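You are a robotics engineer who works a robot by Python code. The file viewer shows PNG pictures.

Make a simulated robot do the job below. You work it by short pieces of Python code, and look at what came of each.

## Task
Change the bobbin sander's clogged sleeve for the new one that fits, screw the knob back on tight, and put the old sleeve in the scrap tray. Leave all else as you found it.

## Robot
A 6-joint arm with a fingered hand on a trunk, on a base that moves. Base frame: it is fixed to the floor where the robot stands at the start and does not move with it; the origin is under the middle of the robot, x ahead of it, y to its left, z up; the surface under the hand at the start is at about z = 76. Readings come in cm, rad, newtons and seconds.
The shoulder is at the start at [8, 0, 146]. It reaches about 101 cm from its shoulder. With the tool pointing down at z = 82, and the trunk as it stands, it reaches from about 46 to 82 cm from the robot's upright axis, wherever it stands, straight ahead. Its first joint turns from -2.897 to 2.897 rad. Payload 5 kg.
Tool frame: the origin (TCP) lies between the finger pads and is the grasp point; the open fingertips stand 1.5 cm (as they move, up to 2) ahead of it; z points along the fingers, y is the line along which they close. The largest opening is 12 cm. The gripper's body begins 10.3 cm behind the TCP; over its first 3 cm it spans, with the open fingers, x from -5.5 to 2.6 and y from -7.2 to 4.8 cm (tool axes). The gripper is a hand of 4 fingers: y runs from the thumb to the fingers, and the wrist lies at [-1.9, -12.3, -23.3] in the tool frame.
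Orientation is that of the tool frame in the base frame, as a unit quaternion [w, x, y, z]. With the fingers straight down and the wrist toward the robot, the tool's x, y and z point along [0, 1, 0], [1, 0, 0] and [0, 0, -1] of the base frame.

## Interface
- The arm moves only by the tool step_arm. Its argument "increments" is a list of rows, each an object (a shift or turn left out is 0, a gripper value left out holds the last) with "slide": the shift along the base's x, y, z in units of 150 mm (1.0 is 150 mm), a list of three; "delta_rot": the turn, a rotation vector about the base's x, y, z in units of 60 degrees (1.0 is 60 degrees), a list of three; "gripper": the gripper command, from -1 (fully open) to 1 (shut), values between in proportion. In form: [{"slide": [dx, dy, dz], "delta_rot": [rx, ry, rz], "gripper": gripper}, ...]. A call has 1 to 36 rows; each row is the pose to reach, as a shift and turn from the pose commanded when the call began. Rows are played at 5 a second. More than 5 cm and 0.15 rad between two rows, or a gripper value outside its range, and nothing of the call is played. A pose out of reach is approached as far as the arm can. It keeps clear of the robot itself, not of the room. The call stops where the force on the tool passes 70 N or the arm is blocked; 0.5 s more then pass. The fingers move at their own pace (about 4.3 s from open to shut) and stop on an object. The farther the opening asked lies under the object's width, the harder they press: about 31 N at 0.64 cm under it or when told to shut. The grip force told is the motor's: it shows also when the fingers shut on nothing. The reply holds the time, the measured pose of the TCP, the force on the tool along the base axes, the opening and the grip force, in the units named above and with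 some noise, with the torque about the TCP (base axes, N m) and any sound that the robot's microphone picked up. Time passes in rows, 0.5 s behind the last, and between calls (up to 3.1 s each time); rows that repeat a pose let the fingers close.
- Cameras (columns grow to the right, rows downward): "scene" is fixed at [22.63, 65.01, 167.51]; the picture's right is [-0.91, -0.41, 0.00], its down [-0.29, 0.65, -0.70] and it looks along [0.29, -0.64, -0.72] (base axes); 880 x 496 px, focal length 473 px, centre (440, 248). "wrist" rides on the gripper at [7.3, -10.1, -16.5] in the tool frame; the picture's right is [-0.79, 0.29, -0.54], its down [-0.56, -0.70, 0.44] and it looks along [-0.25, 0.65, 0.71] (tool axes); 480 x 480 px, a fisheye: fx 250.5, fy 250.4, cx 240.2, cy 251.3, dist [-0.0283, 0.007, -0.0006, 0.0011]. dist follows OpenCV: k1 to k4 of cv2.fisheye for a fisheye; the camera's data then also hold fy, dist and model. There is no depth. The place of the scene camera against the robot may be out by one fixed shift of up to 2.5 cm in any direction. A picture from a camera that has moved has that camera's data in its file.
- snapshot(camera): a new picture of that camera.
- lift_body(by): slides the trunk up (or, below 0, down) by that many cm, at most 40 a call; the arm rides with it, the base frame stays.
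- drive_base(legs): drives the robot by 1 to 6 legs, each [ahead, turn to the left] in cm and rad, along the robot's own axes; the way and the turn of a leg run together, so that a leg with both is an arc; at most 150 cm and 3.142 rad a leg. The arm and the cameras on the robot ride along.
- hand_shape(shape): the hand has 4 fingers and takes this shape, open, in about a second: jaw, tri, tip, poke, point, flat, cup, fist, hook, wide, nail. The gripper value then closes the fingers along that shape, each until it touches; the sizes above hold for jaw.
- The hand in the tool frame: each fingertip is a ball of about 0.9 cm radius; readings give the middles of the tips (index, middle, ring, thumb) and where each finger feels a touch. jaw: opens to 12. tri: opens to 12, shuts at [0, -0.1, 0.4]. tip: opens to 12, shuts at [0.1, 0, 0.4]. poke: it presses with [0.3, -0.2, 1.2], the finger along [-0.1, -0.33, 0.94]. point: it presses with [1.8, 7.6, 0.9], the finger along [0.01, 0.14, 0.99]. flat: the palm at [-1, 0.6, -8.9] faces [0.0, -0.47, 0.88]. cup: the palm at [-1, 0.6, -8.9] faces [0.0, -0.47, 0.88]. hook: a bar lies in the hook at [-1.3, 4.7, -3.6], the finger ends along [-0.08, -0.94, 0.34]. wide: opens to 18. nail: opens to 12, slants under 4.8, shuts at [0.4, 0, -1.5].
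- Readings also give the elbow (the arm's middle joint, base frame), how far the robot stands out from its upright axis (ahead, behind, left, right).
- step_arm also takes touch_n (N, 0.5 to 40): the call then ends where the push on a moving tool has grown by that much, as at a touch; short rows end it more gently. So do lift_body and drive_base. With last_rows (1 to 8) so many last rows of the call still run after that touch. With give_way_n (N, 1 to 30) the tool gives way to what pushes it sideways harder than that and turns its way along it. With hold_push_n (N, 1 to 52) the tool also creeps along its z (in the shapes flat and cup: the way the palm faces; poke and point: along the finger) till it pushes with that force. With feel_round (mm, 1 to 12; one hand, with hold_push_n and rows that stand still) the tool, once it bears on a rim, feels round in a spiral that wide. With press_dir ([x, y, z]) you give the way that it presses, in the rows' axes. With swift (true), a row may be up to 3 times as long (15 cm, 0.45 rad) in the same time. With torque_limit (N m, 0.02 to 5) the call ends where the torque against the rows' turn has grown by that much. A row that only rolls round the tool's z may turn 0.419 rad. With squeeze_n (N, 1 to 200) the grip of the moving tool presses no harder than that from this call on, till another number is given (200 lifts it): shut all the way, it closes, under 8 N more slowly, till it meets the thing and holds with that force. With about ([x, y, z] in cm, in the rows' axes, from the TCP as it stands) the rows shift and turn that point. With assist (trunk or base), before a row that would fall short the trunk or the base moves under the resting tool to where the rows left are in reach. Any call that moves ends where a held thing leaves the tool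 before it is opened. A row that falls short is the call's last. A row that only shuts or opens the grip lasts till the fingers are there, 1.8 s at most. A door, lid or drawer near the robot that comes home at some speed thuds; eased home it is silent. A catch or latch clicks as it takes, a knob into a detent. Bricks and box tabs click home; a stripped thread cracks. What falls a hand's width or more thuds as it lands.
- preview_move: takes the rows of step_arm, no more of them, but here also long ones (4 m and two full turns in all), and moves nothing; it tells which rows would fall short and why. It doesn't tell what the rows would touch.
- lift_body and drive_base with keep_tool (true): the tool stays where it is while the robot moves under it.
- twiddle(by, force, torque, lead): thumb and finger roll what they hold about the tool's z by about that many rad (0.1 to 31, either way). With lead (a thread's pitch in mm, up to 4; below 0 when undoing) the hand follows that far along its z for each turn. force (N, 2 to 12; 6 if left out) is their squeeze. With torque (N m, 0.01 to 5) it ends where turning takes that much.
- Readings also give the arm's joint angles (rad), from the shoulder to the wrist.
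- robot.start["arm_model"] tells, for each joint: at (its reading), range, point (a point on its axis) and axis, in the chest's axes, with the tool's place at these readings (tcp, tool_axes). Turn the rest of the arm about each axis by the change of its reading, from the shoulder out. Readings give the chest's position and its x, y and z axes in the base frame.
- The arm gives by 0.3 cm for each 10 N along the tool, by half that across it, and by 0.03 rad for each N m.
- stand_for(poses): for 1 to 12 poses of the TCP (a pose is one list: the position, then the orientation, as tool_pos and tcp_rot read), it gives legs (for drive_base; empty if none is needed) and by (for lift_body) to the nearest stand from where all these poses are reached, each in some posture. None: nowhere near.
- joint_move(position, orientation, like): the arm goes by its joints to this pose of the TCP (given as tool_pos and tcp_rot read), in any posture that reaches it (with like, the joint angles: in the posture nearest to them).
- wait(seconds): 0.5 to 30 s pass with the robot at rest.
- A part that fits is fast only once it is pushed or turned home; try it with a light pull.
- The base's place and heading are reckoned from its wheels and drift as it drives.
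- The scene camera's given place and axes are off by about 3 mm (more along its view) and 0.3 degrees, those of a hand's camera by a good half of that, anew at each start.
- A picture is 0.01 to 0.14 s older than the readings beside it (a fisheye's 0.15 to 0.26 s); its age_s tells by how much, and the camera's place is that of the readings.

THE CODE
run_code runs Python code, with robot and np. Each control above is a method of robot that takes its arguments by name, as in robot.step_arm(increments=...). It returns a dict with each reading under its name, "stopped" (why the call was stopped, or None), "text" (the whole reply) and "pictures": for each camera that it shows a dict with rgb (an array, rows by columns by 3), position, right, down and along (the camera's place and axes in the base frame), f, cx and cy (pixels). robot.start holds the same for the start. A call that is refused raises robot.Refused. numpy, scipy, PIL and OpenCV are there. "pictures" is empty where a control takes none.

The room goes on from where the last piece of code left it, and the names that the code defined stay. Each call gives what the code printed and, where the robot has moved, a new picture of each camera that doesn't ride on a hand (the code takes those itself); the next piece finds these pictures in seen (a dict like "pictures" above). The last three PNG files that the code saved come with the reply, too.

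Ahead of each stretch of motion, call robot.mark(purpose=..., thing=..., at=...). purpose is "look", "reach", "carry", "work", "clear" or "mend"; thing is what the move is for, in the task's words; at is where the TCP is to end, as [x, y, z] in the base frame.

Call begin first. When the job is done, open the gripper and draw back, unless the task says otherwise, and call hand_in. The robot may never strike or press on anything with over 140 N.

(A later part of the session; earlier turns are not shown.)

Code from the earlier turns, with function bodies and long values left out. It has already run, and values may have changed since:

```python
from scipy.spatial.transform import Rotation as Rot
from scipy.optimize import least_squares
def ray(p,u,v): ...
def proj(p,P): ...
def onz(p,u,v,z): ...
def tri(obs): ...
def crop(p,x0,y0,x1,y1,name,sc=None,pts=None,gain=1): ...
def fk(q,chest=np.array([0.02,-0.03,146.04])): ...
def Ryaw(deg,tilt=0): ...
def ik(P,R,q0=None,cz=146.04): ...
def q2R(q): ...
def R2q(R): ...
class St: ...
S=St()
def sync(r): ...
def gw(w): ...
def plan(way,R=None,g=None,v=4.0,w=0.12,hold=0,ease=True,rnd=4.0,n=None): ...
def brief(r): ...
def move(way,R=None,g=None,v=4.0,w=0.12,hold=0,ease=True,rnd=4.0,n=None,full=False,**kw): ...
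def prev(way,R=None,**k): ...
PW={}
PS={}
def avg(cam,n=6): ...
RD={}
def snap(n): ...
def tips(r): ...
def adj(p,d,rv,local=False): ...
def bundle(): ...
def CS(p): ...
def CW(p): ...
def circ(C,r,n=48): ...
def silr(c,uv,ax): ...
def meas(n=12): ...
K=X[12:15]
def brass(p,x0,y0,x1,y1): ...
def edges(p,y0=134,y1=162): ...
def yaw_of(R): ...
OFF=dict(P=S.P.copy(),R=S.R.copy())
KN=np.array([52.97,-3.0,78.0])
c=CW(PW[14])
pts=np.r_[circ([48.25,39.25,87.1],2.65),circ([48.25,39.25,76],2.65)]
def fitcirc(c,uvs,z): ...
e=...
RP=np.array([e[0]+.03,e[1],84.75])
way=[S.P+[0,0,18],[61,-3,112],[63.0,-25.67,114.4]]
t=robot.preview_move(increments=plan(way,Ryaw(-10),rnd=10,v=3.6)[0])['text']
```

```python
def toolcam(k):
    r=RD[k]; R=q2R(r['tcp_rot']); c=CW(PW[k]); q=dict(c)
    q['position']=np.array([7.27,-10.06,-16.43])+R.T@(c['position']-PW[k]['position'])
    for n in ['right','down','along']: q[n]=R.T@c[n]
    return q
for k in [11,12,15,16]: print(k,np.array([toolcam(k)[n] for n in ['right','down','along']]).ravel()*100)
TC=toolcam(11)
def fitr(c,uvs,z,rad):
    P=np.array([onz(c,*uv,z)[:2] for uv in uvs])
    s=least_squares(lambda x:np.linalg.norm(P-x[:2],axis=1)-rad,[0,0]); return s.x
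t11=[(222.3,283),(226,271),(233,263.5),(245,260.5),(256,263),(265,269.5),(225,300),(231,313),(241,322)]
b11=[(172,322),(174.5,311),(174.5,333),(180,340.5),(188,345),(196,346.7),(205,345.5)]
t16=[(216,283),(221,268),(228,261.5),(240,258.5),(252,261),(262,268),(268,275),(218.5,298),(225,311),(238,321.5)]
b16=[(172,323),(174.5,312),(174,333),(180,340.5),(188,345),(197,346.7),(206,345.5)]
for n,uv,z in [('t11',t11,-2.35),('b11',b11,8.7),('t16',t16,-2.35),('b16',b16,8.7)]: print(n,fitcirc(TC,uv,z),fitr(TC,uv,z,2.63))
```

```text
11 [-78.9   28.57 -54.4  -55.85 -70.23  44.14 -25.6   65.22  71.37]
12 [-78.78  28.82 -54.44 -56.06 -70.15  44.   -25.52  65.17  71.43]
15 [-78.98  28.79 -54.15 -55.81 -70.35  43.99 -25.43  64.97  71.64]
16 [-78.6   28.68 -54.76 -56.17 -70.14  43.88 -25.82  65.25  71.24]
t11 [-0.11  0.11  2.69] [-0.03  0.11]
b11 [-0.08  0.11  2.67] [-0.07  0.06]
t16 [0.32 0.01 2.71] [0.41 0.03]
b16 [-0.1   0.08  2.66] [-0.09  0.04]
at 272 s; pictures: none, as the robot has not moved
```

```python
sync(S.last)
d=np.array([-0.041,0.006,1]);d/=np.linalg.norm(d)
Rb=Ryaw(-9.6); dv=Rb@d; axv=np.cross(dv,[0,0,-1]); Rn=Rot.from_rotvec(axv).as_matrix()@Rb; print(Rn@d)
off=Rn@np.array([0.33,-0.075,0]); P=np.array([63.02,-25.67,0])-off; P[2]=109.7; print(P)
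r=move([P],Rn,v=1.5)
snap(17)
crop(PW[17],130,240,290,400,'a.png',gain=1.6)
crop(PS[17],400,90,490,200,'b.png',gain=1.5)
```

```text
[-0. -0. -1.]
[ 63.04 -26.01 109.7 ]
t 273.2 pos [62.97, -26.0, 109.71] q [-0.016, 0.766, 0.643, 0.013] F [0.2, 0.5, 0.5] M [0.01, 0.02, -0.03] w 4.35 gf 15.0 stopped None
at 273 s; pictures: scene, w.png, a.png, b.png
```

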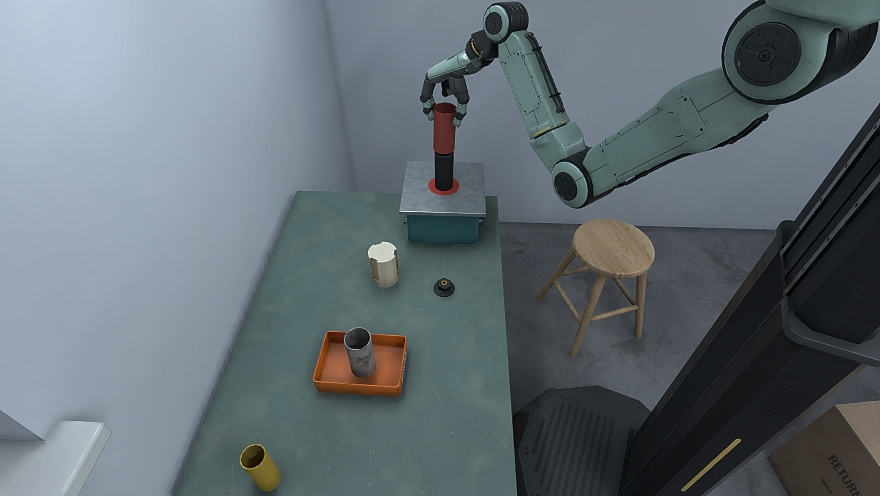

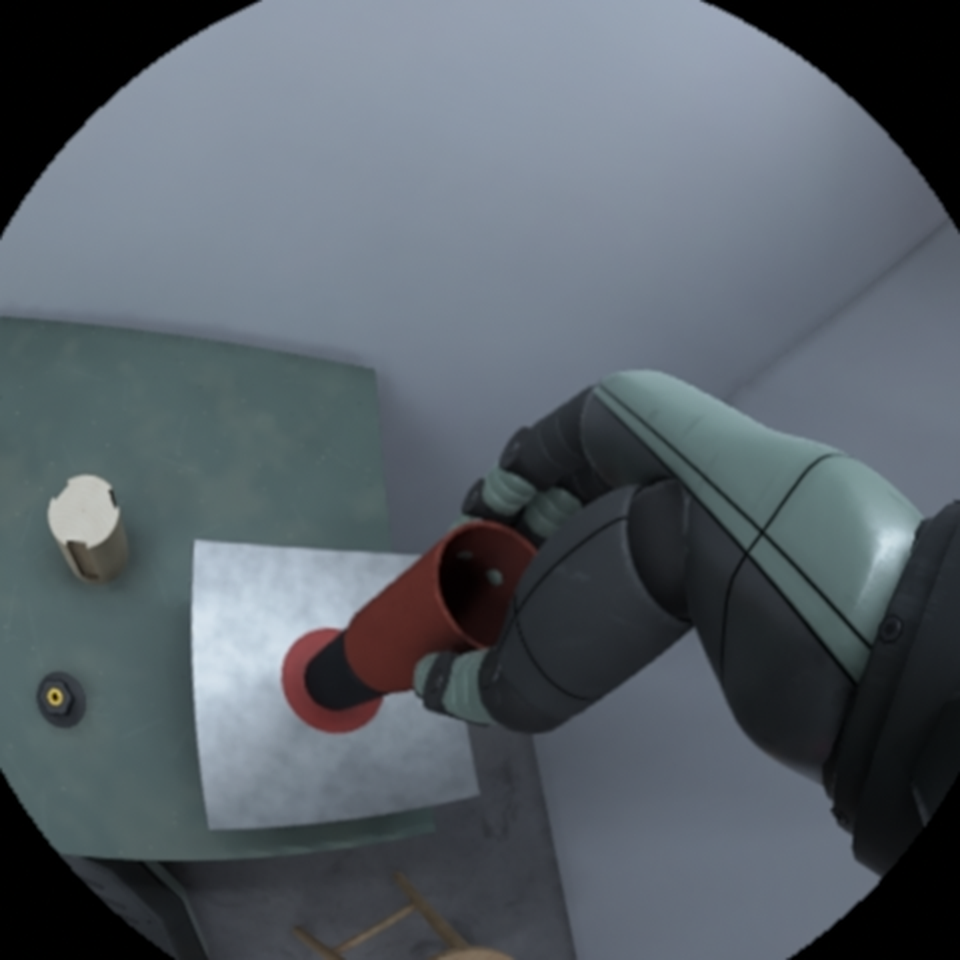

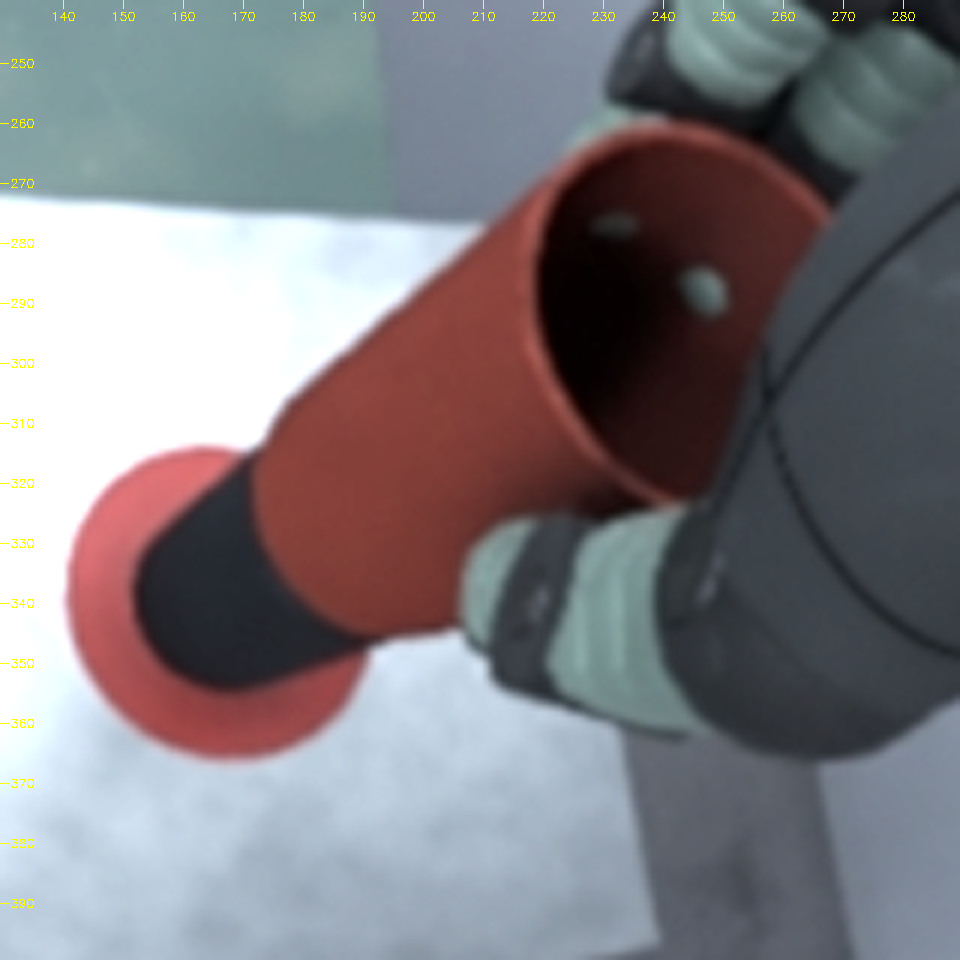

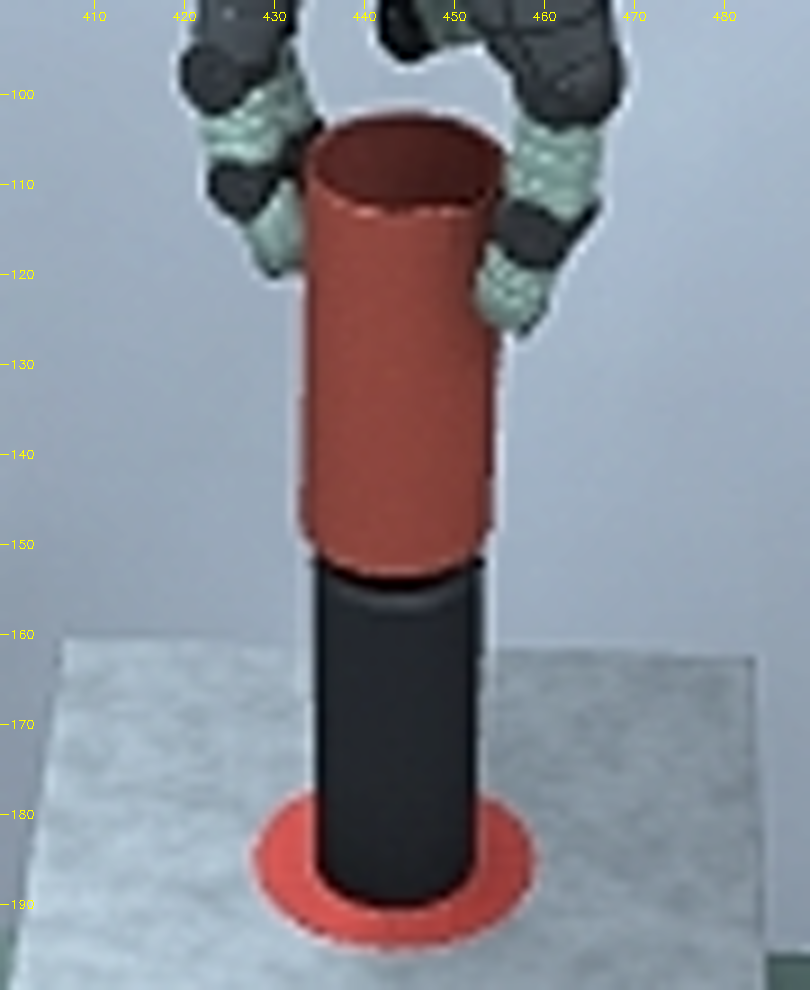

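```python
robot.mark(purpose='work',thing='new red sleeve that fits',at=[63.0,-26.0,97.8])
r=move([[S.P[0],S.P[1],97.3]],v=0.9,touch_n=6,full=True)
snap(18)
crop(PW[18],130,240,290,400,'a.png',gain=1.6)
crop(PS[18],400,90,490,200,'b.png',gain=1.5)
```

```text
time_s: 279.3
tool_pos: [63.04, -25.89, 97.76]
tcp_rot: [-0.016, 0.766, 0.643, 0.012]
contact_force: [2.3, 1.1, 1.4]
moment: [0.02, 0.1, -0.02]
grip_width: 4.43
grasp_force: 15.5
shape: tri
fingertips: [[1.04, 3.2, 0.49], [-1.21, 3.05, 0.48], [-3.24, -0.51, -7.76], [0.02, -3.13, 0.31]]
touch: [[1.02, 2.52, 0.52], [-0.97, 2.41, 0.52], -, [0.04, -2.47, 0.29]]
joint angles: [0.56, 0.365, 0.0, 1.67, 0.258, -1.449, -0.328]
elbow: [23.07, -9.71, 108.91]
joints allow a turn about the tool's z of: [1.92, -1.92]
trunk travel left (down, up): [-73.9, 10.1]
robot x, y, heading: [-0.13, 0.24, 0.002]
stands out: [70.3, 29.6, 33.8, 33.8]
chest position: [0.08, -0.0, 145.96]
chest axes: [[1.0, 0.0, -0.0001], [0.0, 1.0, -0.0002], [0.0001, 0.0002, 1.0]]
stopped in row 19: the force on the tool changed by as much as was asked; the commanded pose now lies on the row's line, as far along as the tool got
at 279 s; pictures: scene, w.png, a.png, b.png
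```

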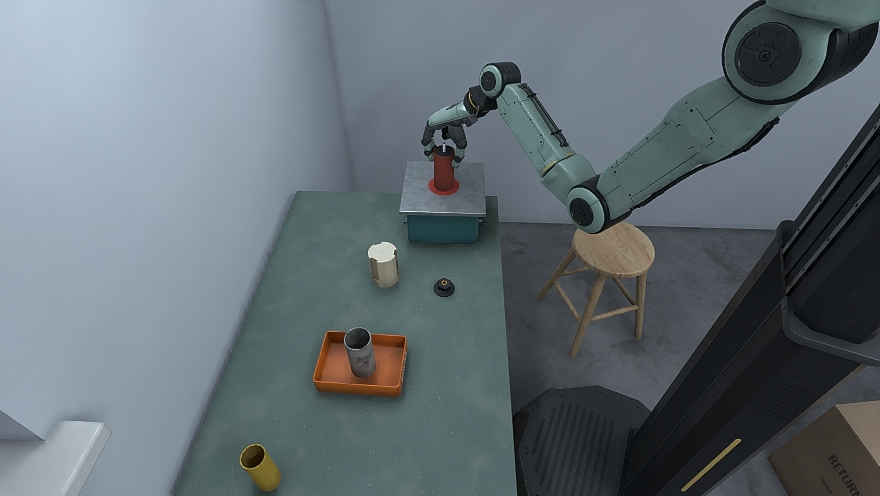

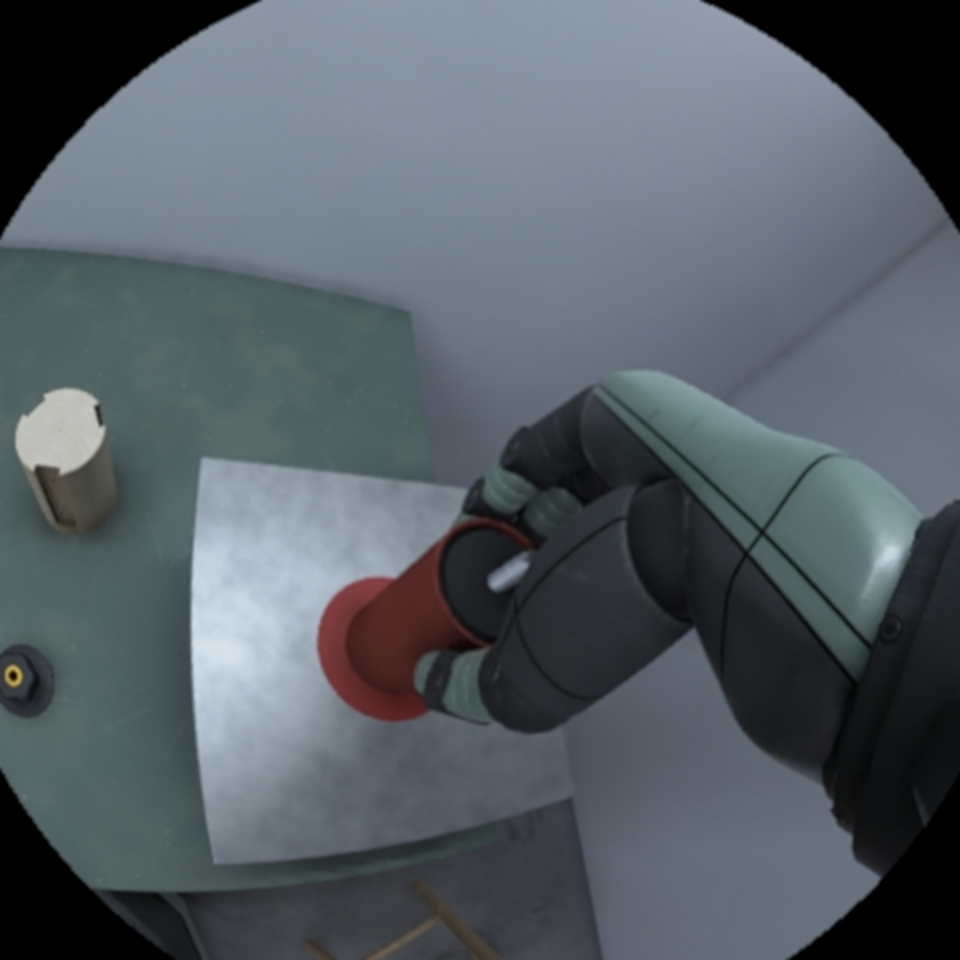

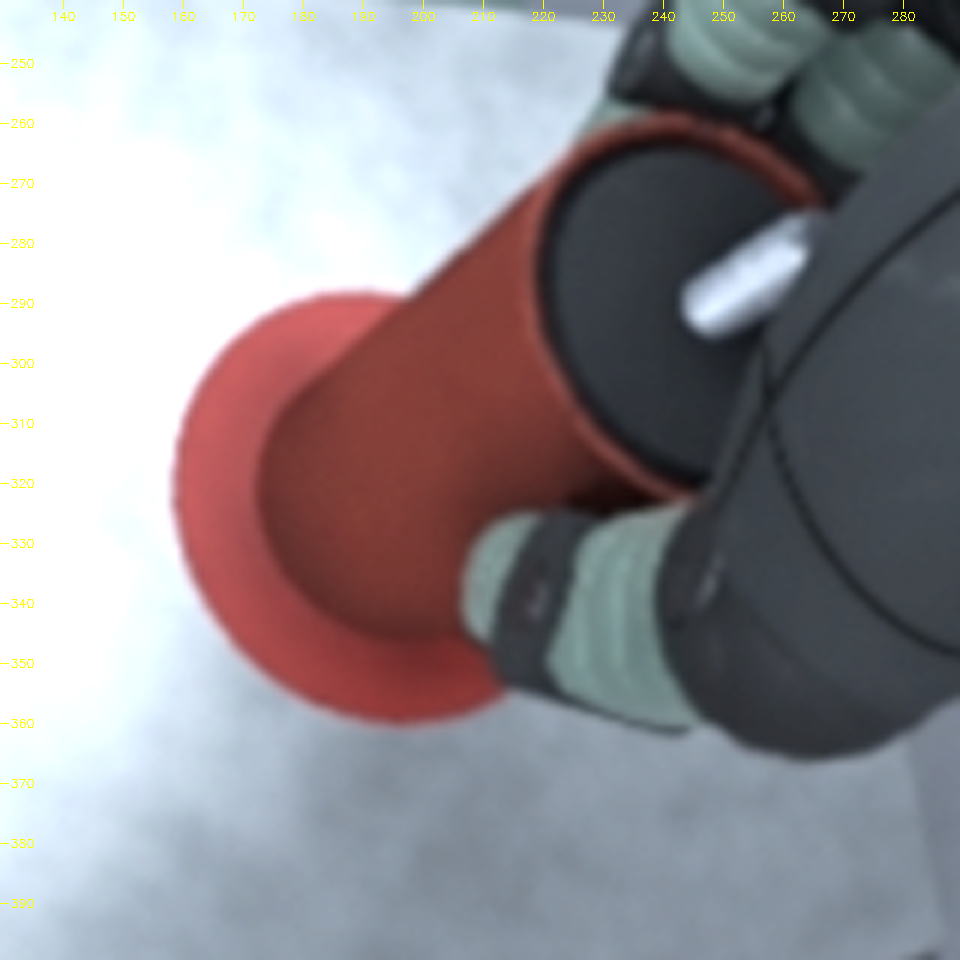

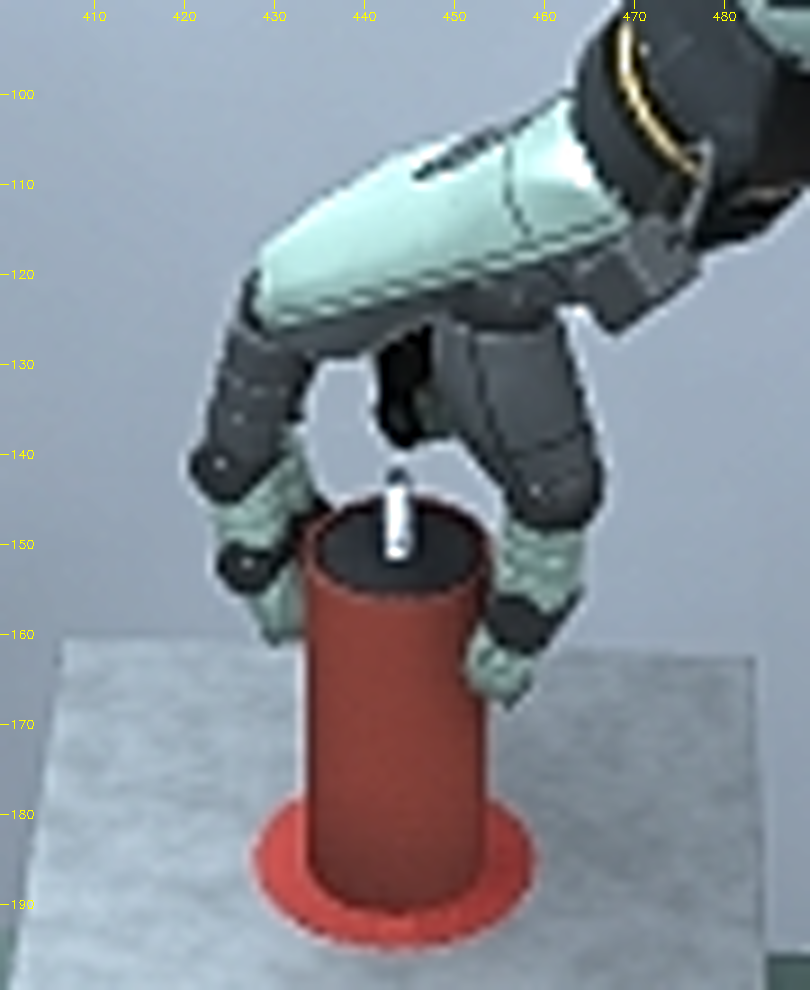

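```python
robot.mark(purpose='clear',thing='new red sleeve that fits',at=[63.0,-25.9,107])
r=move([S.P],g=gw(8),ease=False)
robot.mark(purpose='reach',thing='knob of the bobbin sander',at=[53,-3,78])
r=move([S.P+[0,0,11],[53,-3,106],[53,-3,83]],Ryaw(30),g=gw(10),rnd=6,v=3.6)
r=robot.hand_shape(shape='tip'); brief(r); S.last=r
snap(19)
crop(PW[19],160,270,260,370,'a.png',gain=2.2)
```

```text
t 281.0 pos [62.93, -26.0, 97.75] q [-0.015, 0.766, 0.643, 0.013] F [0.1, 0.1, 1.0] M [-0.01, 0.0, -0.02] w 7.98 gf 0.0 stopped None
t 285.5 pos [52.9, -3.22, 82.94] q [0.0, 0.501, 0.866, 0.001] F [-0.6, 0.1, -0.4] M [-0.01, -0.01, -0.02] w 10.09 gf 0.0 stopped None
t 286.4 pos [52.89, -3.22, 82.96] q [0.0, 0.501, 0.866, 0.001] F [0.0, -0.4, -0.5] M [-0.01, 0.01, -0.01] w 11.26 gf 0.0 stopped None
at 287 s; pictures: scene, w.png, a.png
```

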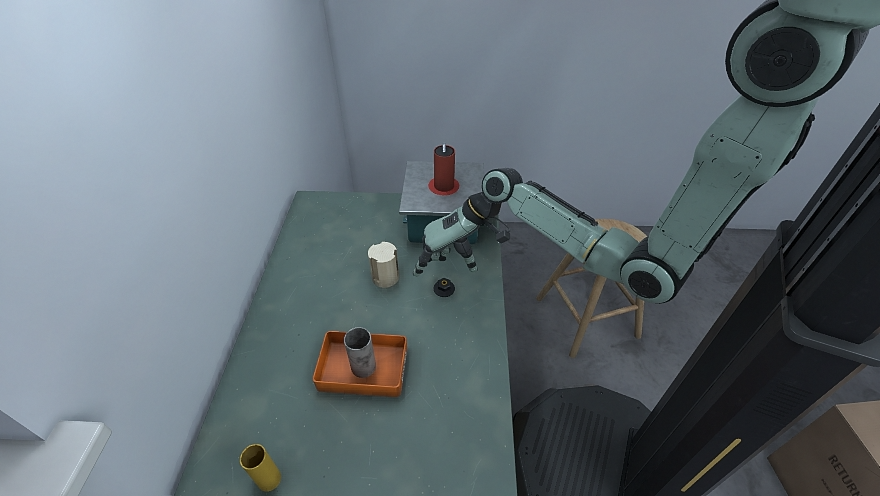

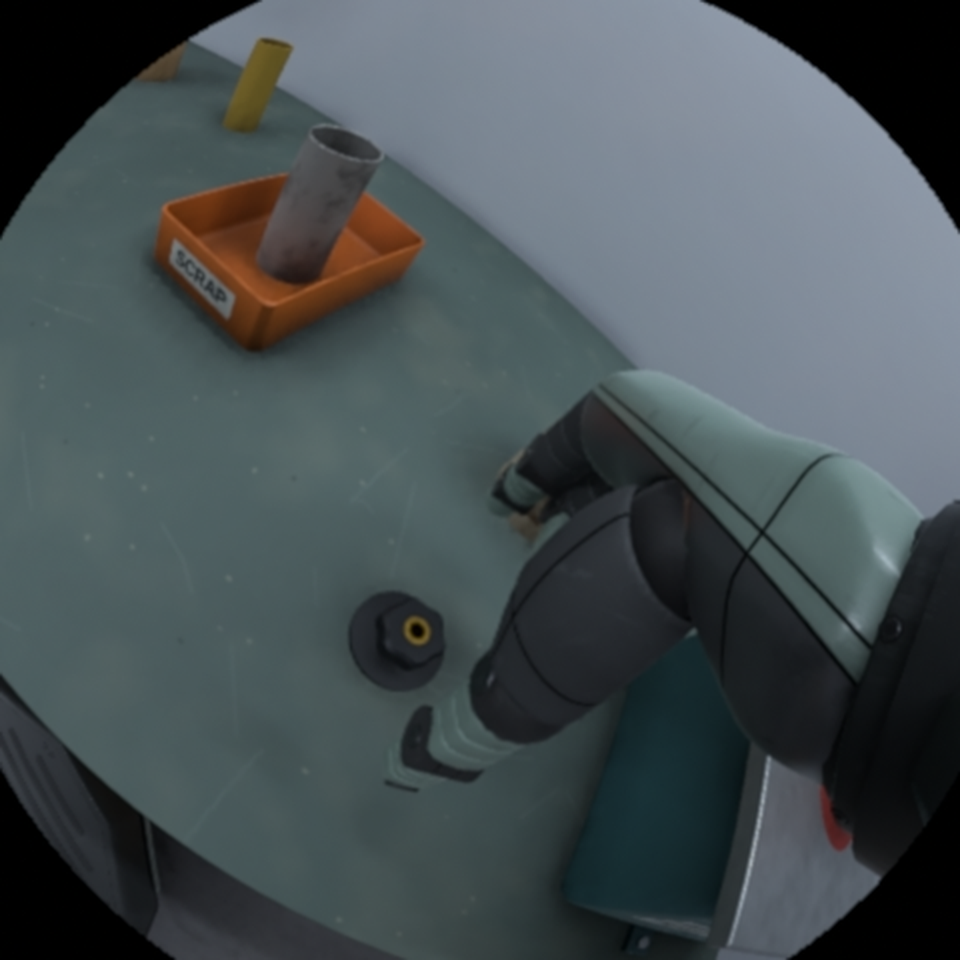

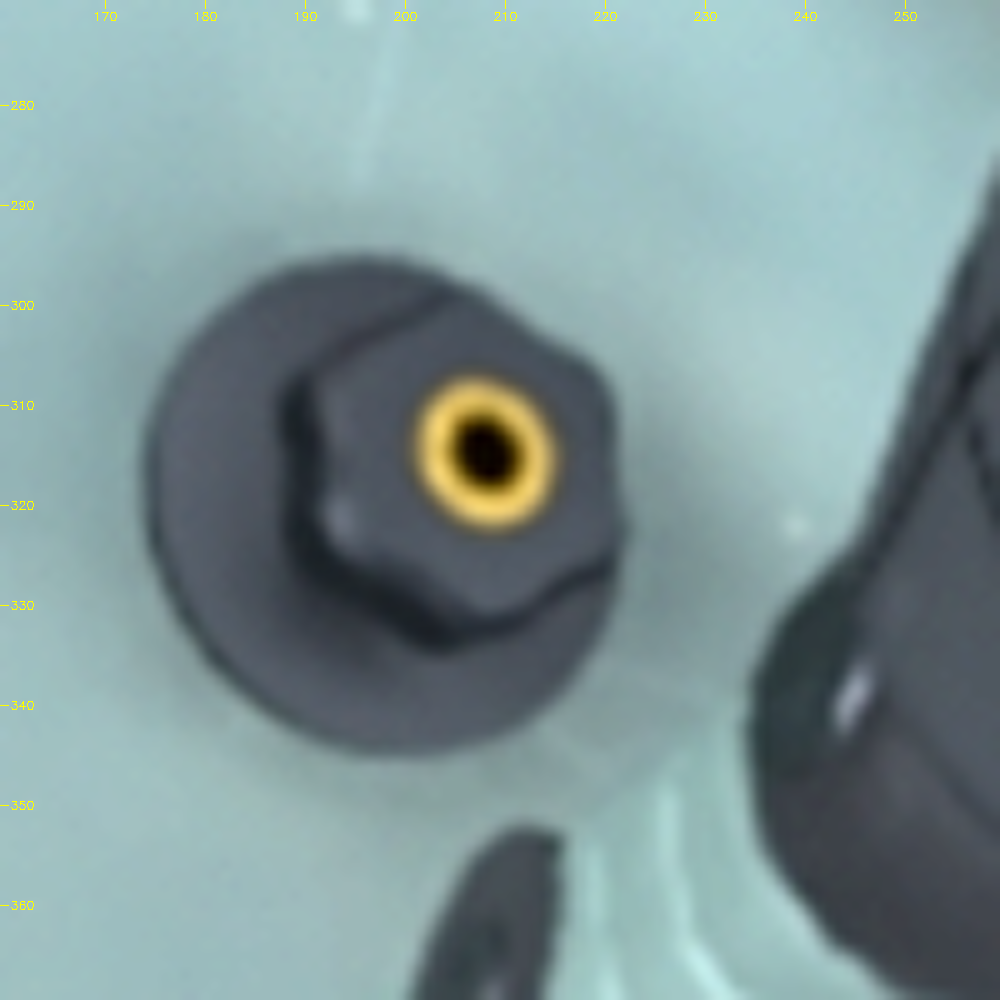

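```python
sync(S.last); c=CW(PW[19]); k=onz(c,208.2,314.8,78.45); print(k)
angs=[]
for uv in [(191.5,308),(205,299),(220,307),(222,323),(208,331.5),(193.5,324.5)]:
    d=onz(c,*uv,78.3)-k; a=np.degrees(np.arctan2(d[1],d[0])); angs.append(a); print(np.hypot(*d[:2]).round(2),a.round(0))
ph=np.degrees(np.angle(np.mean(np.exp(6j*np.radians(angs)))))/6; print(ph)
G=np.array([(k[0]+.05+KN[0])/2,(k[1]+KN[1])/2,78.15]); print(G)
r=move([G],Ryaw(30+ph),g=gw(4.6),n=11)
r=move([S.P],g=gw(1.5),ease=False,hold=1,squeeze_n=14,full=True)
snap(20)
crop(PW[20],160,250,290,380,'a.png',gain=1.6)
```

```text
[52.79 -3.06 78.45]
1.76 127.0
1.65 63.0
1.75 -0.0
1.7 -58.0
1.63 -126.0
1.84 -180.0
1.070633959806966
[52.9  -3.03 78.15]
t 289.2 pos [52.95, -2.76, 78.17] q [0.0, 0.488, 0.873, 0.001] F [0.0, 0.5, -0.6] M [0.0, 0.02, -0.02] w 4.65 gf 0.1 stopped None
time_s: 290.7
tool_pos: [52.95, -2.77, 78.15]
tcp_rot: [-0.001, 0.49, 0.872, 0.0]
contact_force: [-0.5, 0.2, 0.1]
mean force: [0.21, 0.08, 0.01]
moment: [-0.01, 0.0, -0.03]
grip_width: 3.06
grasp_force: 13.6
shape: tip
fingertips: [[0.07, 2.31, 0.54], [-1.11, -0.4, -6.53], [-3.23, -0.79, -7.27], [0.0, -2.5, 0.3]]
touch: [[-0.14, 1.63, 0.51], -, -, [-0.09, -1.64, 0.31]]
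joint angles: [0.298, -0.021, 0.0, 1.597, 0.515, -1.166, -0.953]
elbow: [11.07, -0.6, 105.18]
joints allow a turn about the tool's z of: [3.491, -2.269]
trunk travel left (down, up): [-73.9, 10.1]
robot x, y, heading: [-0.13, 0.24, 0.002]
stands out: [59.4, 29.6, 33.8, 33.8]
chest position: [0.09, -0.02, 145.97]
chest axes: [[1.0, 0.0, -0.0001], [0.0, 1.0, 0.0], [0.0001, 0.0, 1.0]]
at 291 s; pictures: scene, w.png, a.png
```

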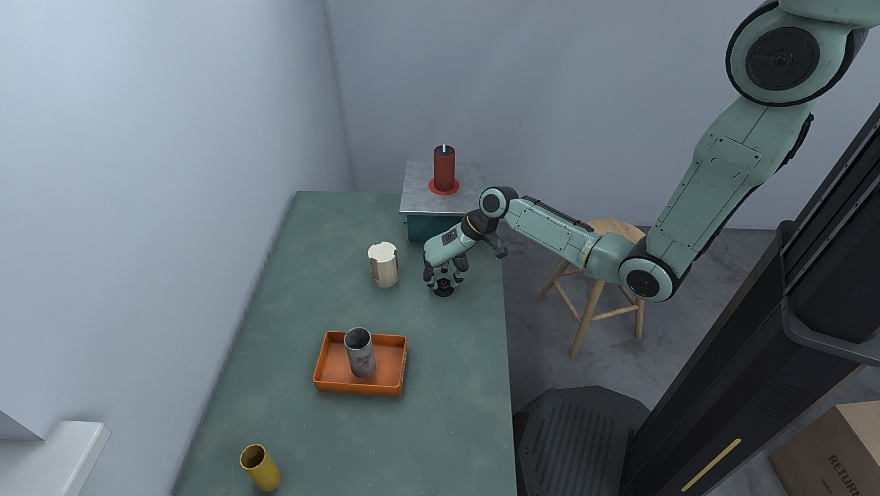

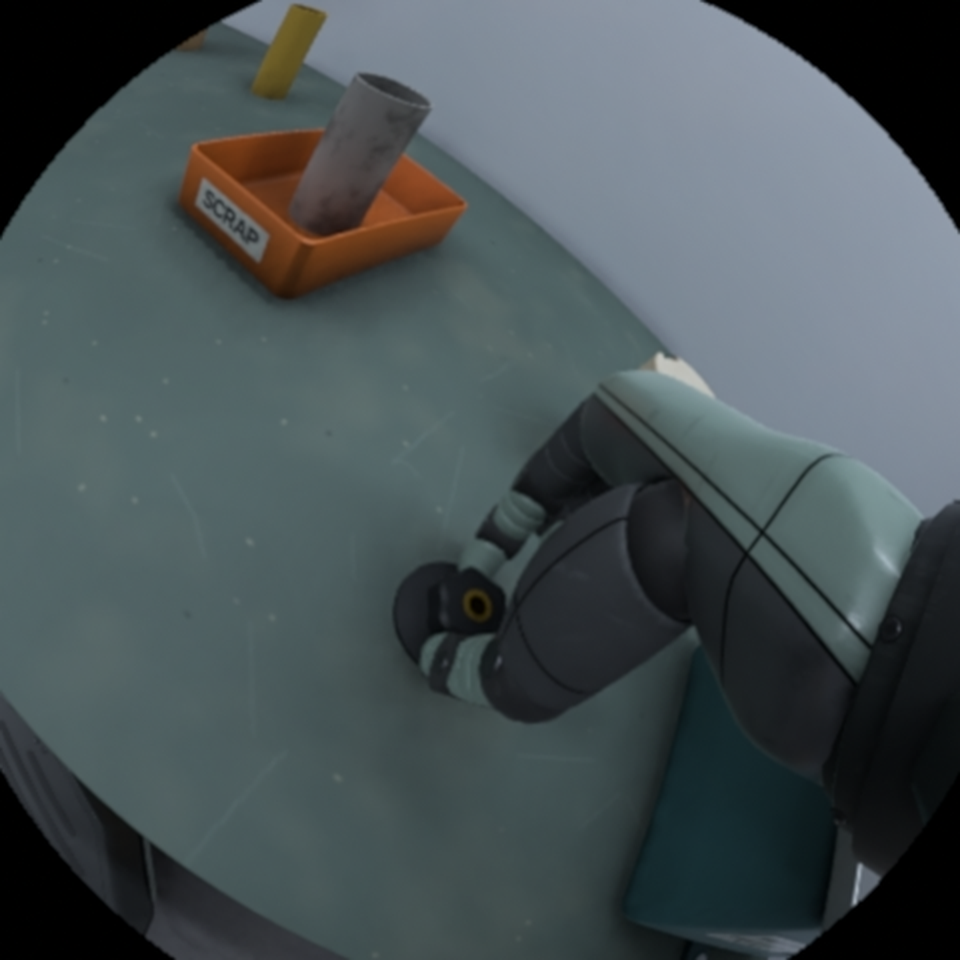

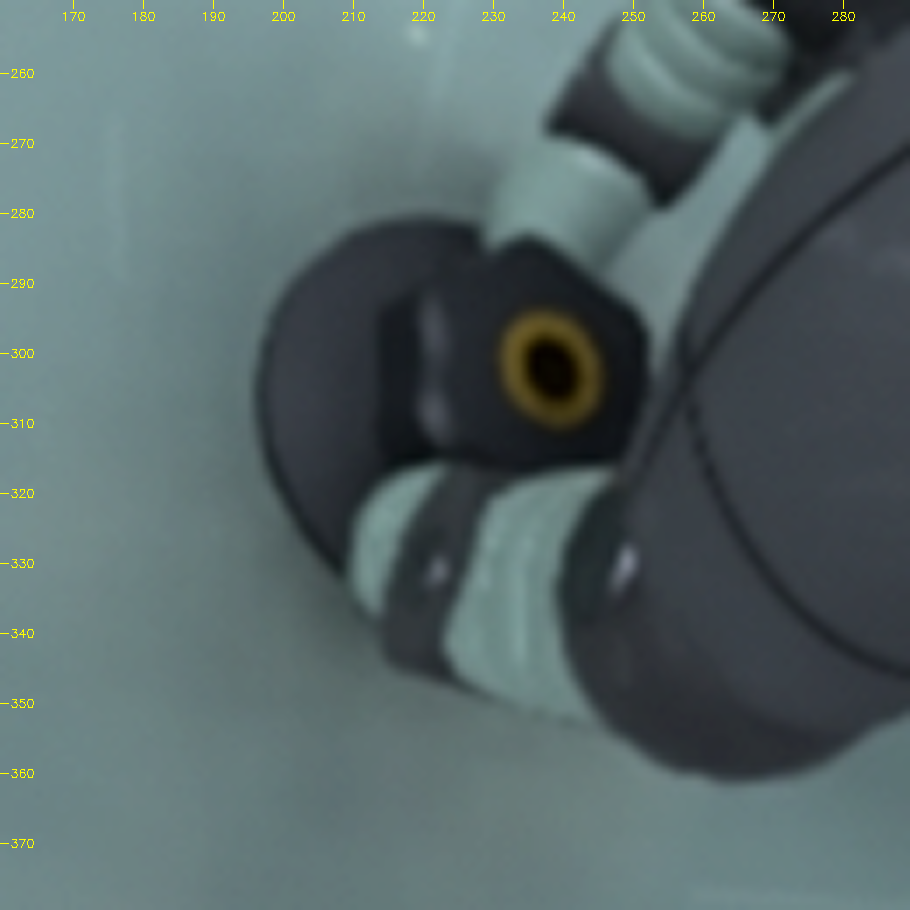

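```python
sync(S.last)
k7=onz(TC,236.3,302,-0.42); k20=onz(TC,238.3,302.3,-0.3); print(k7,k20,onz(TC,236.3,301.8,-0.45))
ax7=OFF['P']+OFF['R']@k7; print(ax7)
Rk=Ryaw(50); P=np.array([63.02,-25.70,0])-Rk@k20; P[2]=105.5; print(P)
way=[S.P+[0,0,20],[60,-18,107],P+[0,0,1.5],P]
t=robot.preview_move(increments=plan(way,Rk,rnd=8,v=3.2)[0])['text']; print(t)
if t.startswith('every'):
    robot.mark(purpose='carry',thing='knob of the bobbin sander',at=[63.0,-25.7,103])
    r=move(way,Rk,rnd=8,v=3.2,full=True)
    snap(21)
    crop(PW[21],130,250,270,390,'a.png',gain=1.8)
    crop(PS[21],415,110,475,170,'b.png',gain=1.5)
```

```text
[ 0.11 -0.18 -0.42] [-0.12 -0.03 -0.3 ] [ 0.13 -0.18 -0.45]
[ 62.98 -25.86 103.63]
[ 62.95 -25.6  105.5 ]
every row is in reach
fingertips at the last pose, as now bent (base frame): [[64.3, -23.9, 105.0], [63.5, -26.7, 112.0], [64.9, -28.5, 112.8], [61.3, -27.6, 105.2]]
time_s: 295.0
tool_pos: [63.02, -25.71, 105.52]
tcp_rot: [0.004, 0.344, 0.939, 0.0]
contact_force: [-0.1, 0.3, -1.1]
moment: [-0.01, 0.01, 0.02]
grip_width: 3.05
grasp_force: 13.6
shape: tip
fingertips: [[0.07, 2.31, 0.54], [-1.05, -0.17, -6.87], [-3.34, -0.49, -7.81], [0.0, -2.5, 0.3]]
touch: [[-0.13, 1.7, 0.46], -, -, [0.0, -1.73, 0.38]]
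joint angles: [0.644, 0.675, 0.0, 1.372, 0.693, -1.906, -1.232]
elbow: [30.9, -17.37, 116.76]
joints allow a turn about the tool's z of: [2.618, -0.175]
trunk travel left (down, up): [-73.9, 10.1]
robot x, y, heading: [-0.13, 0.24, 0.002]
stands out: [69.9, 29.6, 33.8, 42.7]
chest position: [0.09, -0.02, 145.97]
chest axes: [[1.0, 0.0, -0.0001], [0.0, 1.0, 0.0], [0.0001, 0.0, 1.0]]
at 295 s; pictures: scene, w.png, a.png, b.png
```

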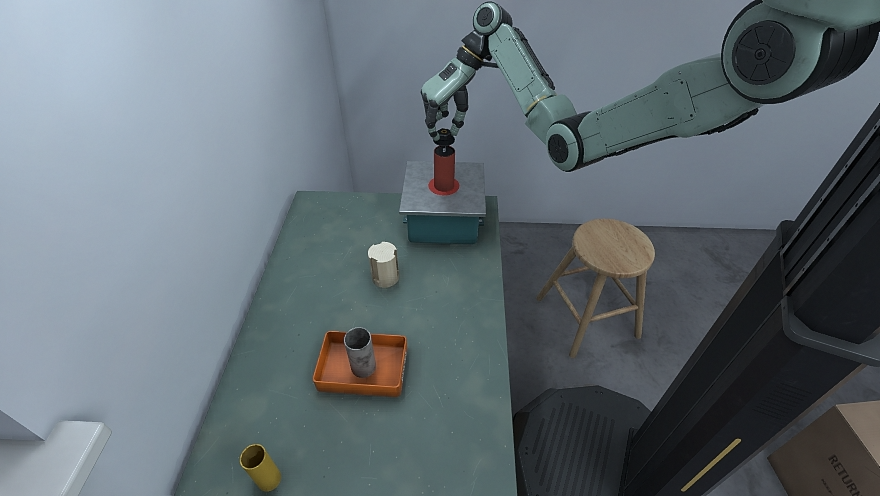

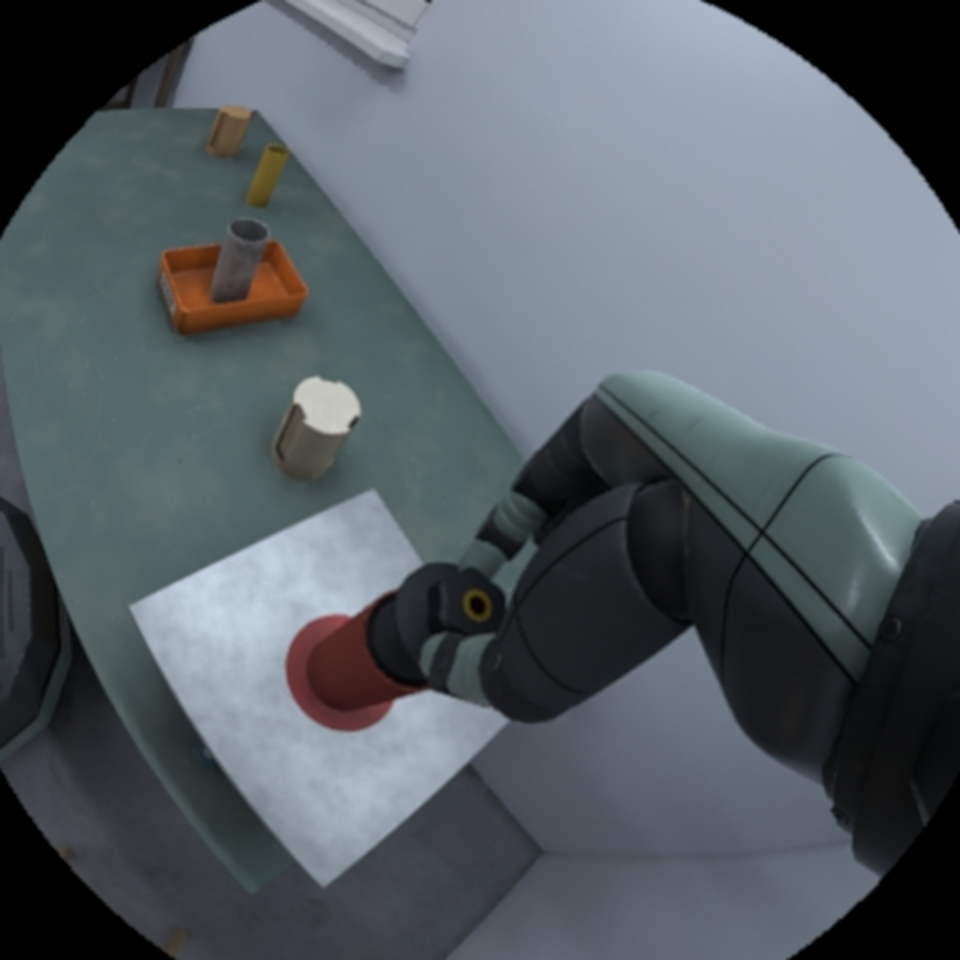

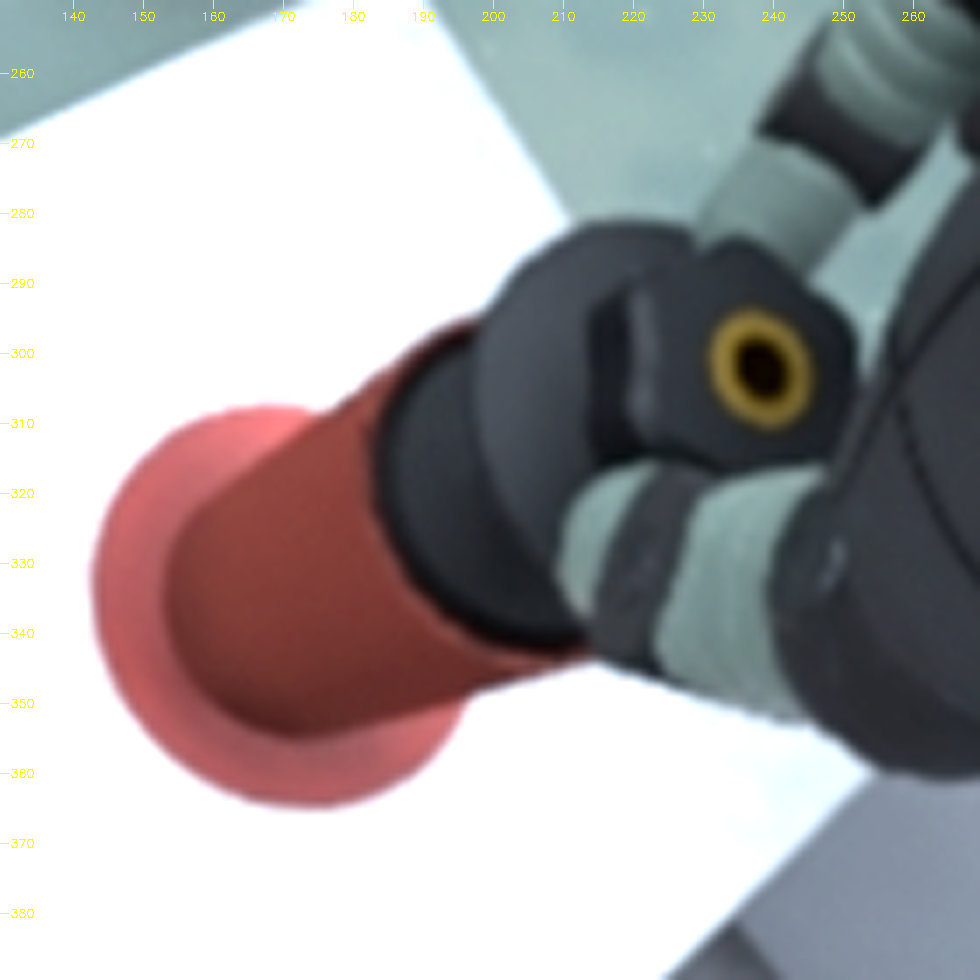

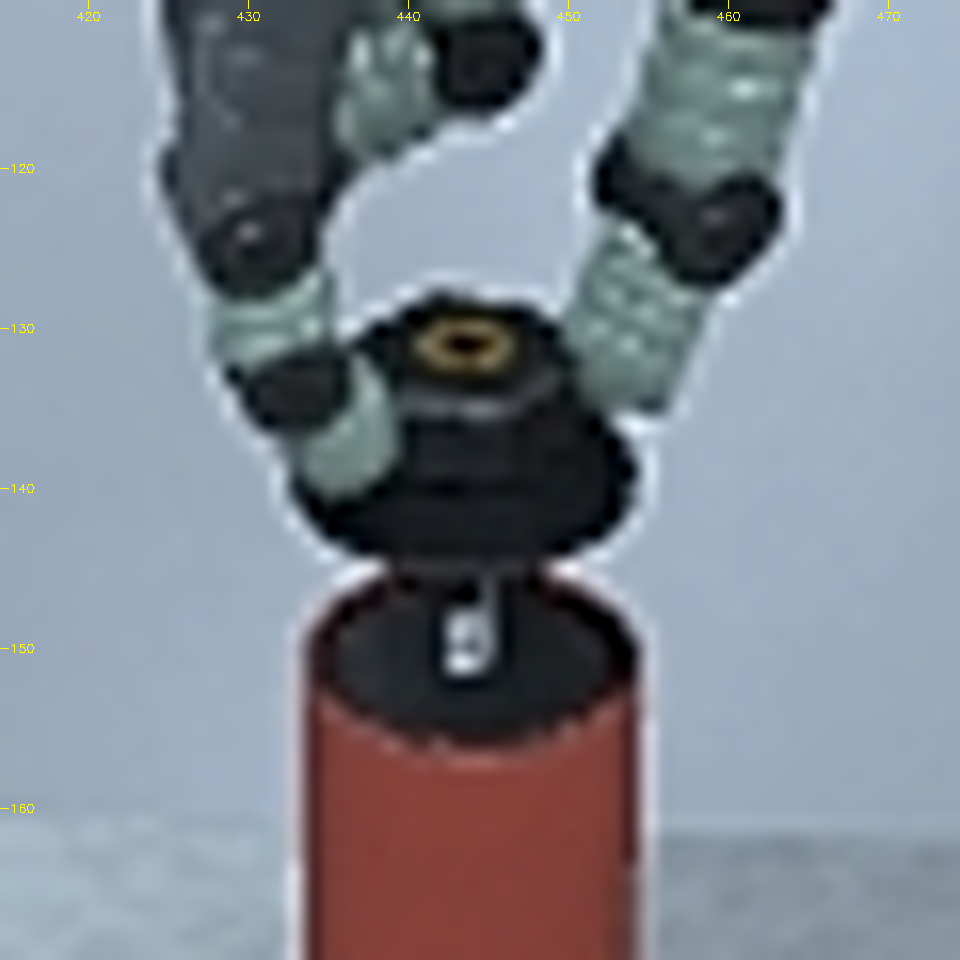

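```python
c=CW(PW[21])
print('ring',fitcirc(c,[(142.7,332),(146,319),(155,310.5),(168,307.2),(146,347),(156,359),(173,365),(186,361.5),(194,353)],89.15))
print('sleeve in',fitcirc(c,[(183,316),(186,305),(194,297.5),(185,327),(191,335.5),(199,340.7),(208,342.3)],100.2))
print('flange',fitcirc(c,[(197,304),(199,294),(205,285.5),(212,281.7),(220,280.7),(199,316),(204,326)],105.52-1.95), onz(c,238.3,302.3,105.82))
c=CW(PW[8])
print('8 sleeve in',fitcirc(c,[(179.3,318),(182,307),(190,298.5),(181.5,329),(187,337),(195,342),(203,343)],100.2))
print('8 flange',fitcirc(c,[(195.5,304),(197.5,294),(203,285.7),(210,281.3),(219,280),(197.5,316),(203,327)],106.55-1.83), onz(c,237,302.2,106.97))
print(brass(PS[21],438,127,449,134), proj(CS(PS[21]),[[*K[:2],102.7],[*K[:2],105.82]]), brass(PS[8],438,122,450,130),proj(CS(PS[21]),[*K[:2],106.97]))
```

```text
ring [ 62.99 -25.94   4.08]
sleeve in [ 62.8  -25.93   2.38]
flange [ 63.09 -25.83   2.67] [ 63.04 -25.88 105.82]
8 sleeve in [ 63.   -25.88   2.46]
8 flange [ 63.05 -25.91   2.74] [ 62.92 -25.95 106.97]
[443.63 131.16] [[443.85 142.04]
 [443.91 131.01]] [444.05 126.52] [[443.94 126.83]]
at 295 s; pictures: none, as the robot has not moved
```

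```python
sync(S.last); P=S.P+[-0.08,-0.05,0]
r=move([[P[0],P[1],105.0],[P[0],P[1],102.3]],Ryaw(49.8),v=0.3,rnd=.1,ease=False,touch_n=3,full=True)
snap(22)
print(brass(PS[22],438,132,449,145))
crop(PW[22],160,250,290,380,'a.png',gain=1.8)
crop(PS[22],415,110,475,170,'b.png',gain=1.5)
```

```text
time_s: 297.7
tool_pos: [62.65, -25.76, 102.93]
tcp_rot: [-0.001, 0.345, 0.939, 0.001]
contact_force: [1.9, 1.3, 0.9]
moment: [0.04, -0.04, -0.02]
grip_width: 2.98
grasp_force: 13.7
shape: tip
fingertips: [[0.07, 2.31, 0.54], [-1.05, -0.17, -6.87], [-3.34, -0.49, -7.81], [0.04, -2.3, 0.28]]
touch: [[-0.14, 1.75, 0.51], -, -, [0.02, -1.68, 0.26]]
joint angles: [0.646, 0.656, 0.0, 1.328, 0.681, -1.866, -1.267]
elbow: [30.25, -16.85, 115.83]
joints allow a turn about the tool's z of: [2.793, -0.349]
trunk travel left (down, up): [-73.9, 10.1]
robot x, y, heading: [-0.13, 0.24, 0.002]
stands out: [69.8, 29.6, 33.8, 42.9]
chest position: [0.09, -0.0, 145.96]
chest axes: [[1.0, 0.0001, -0.0001], [-0.0001, 1.0, -0.0002], [0.0001, 0.0002, 1.0]]
stopped in row 11: the force on the tool changed by as much as was asked; the commanded pose now lies on the row's line, as far along as the tool got
[443.69 140.51]
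at 298 s; pictures: scene, w.png, a.png, b.png
```

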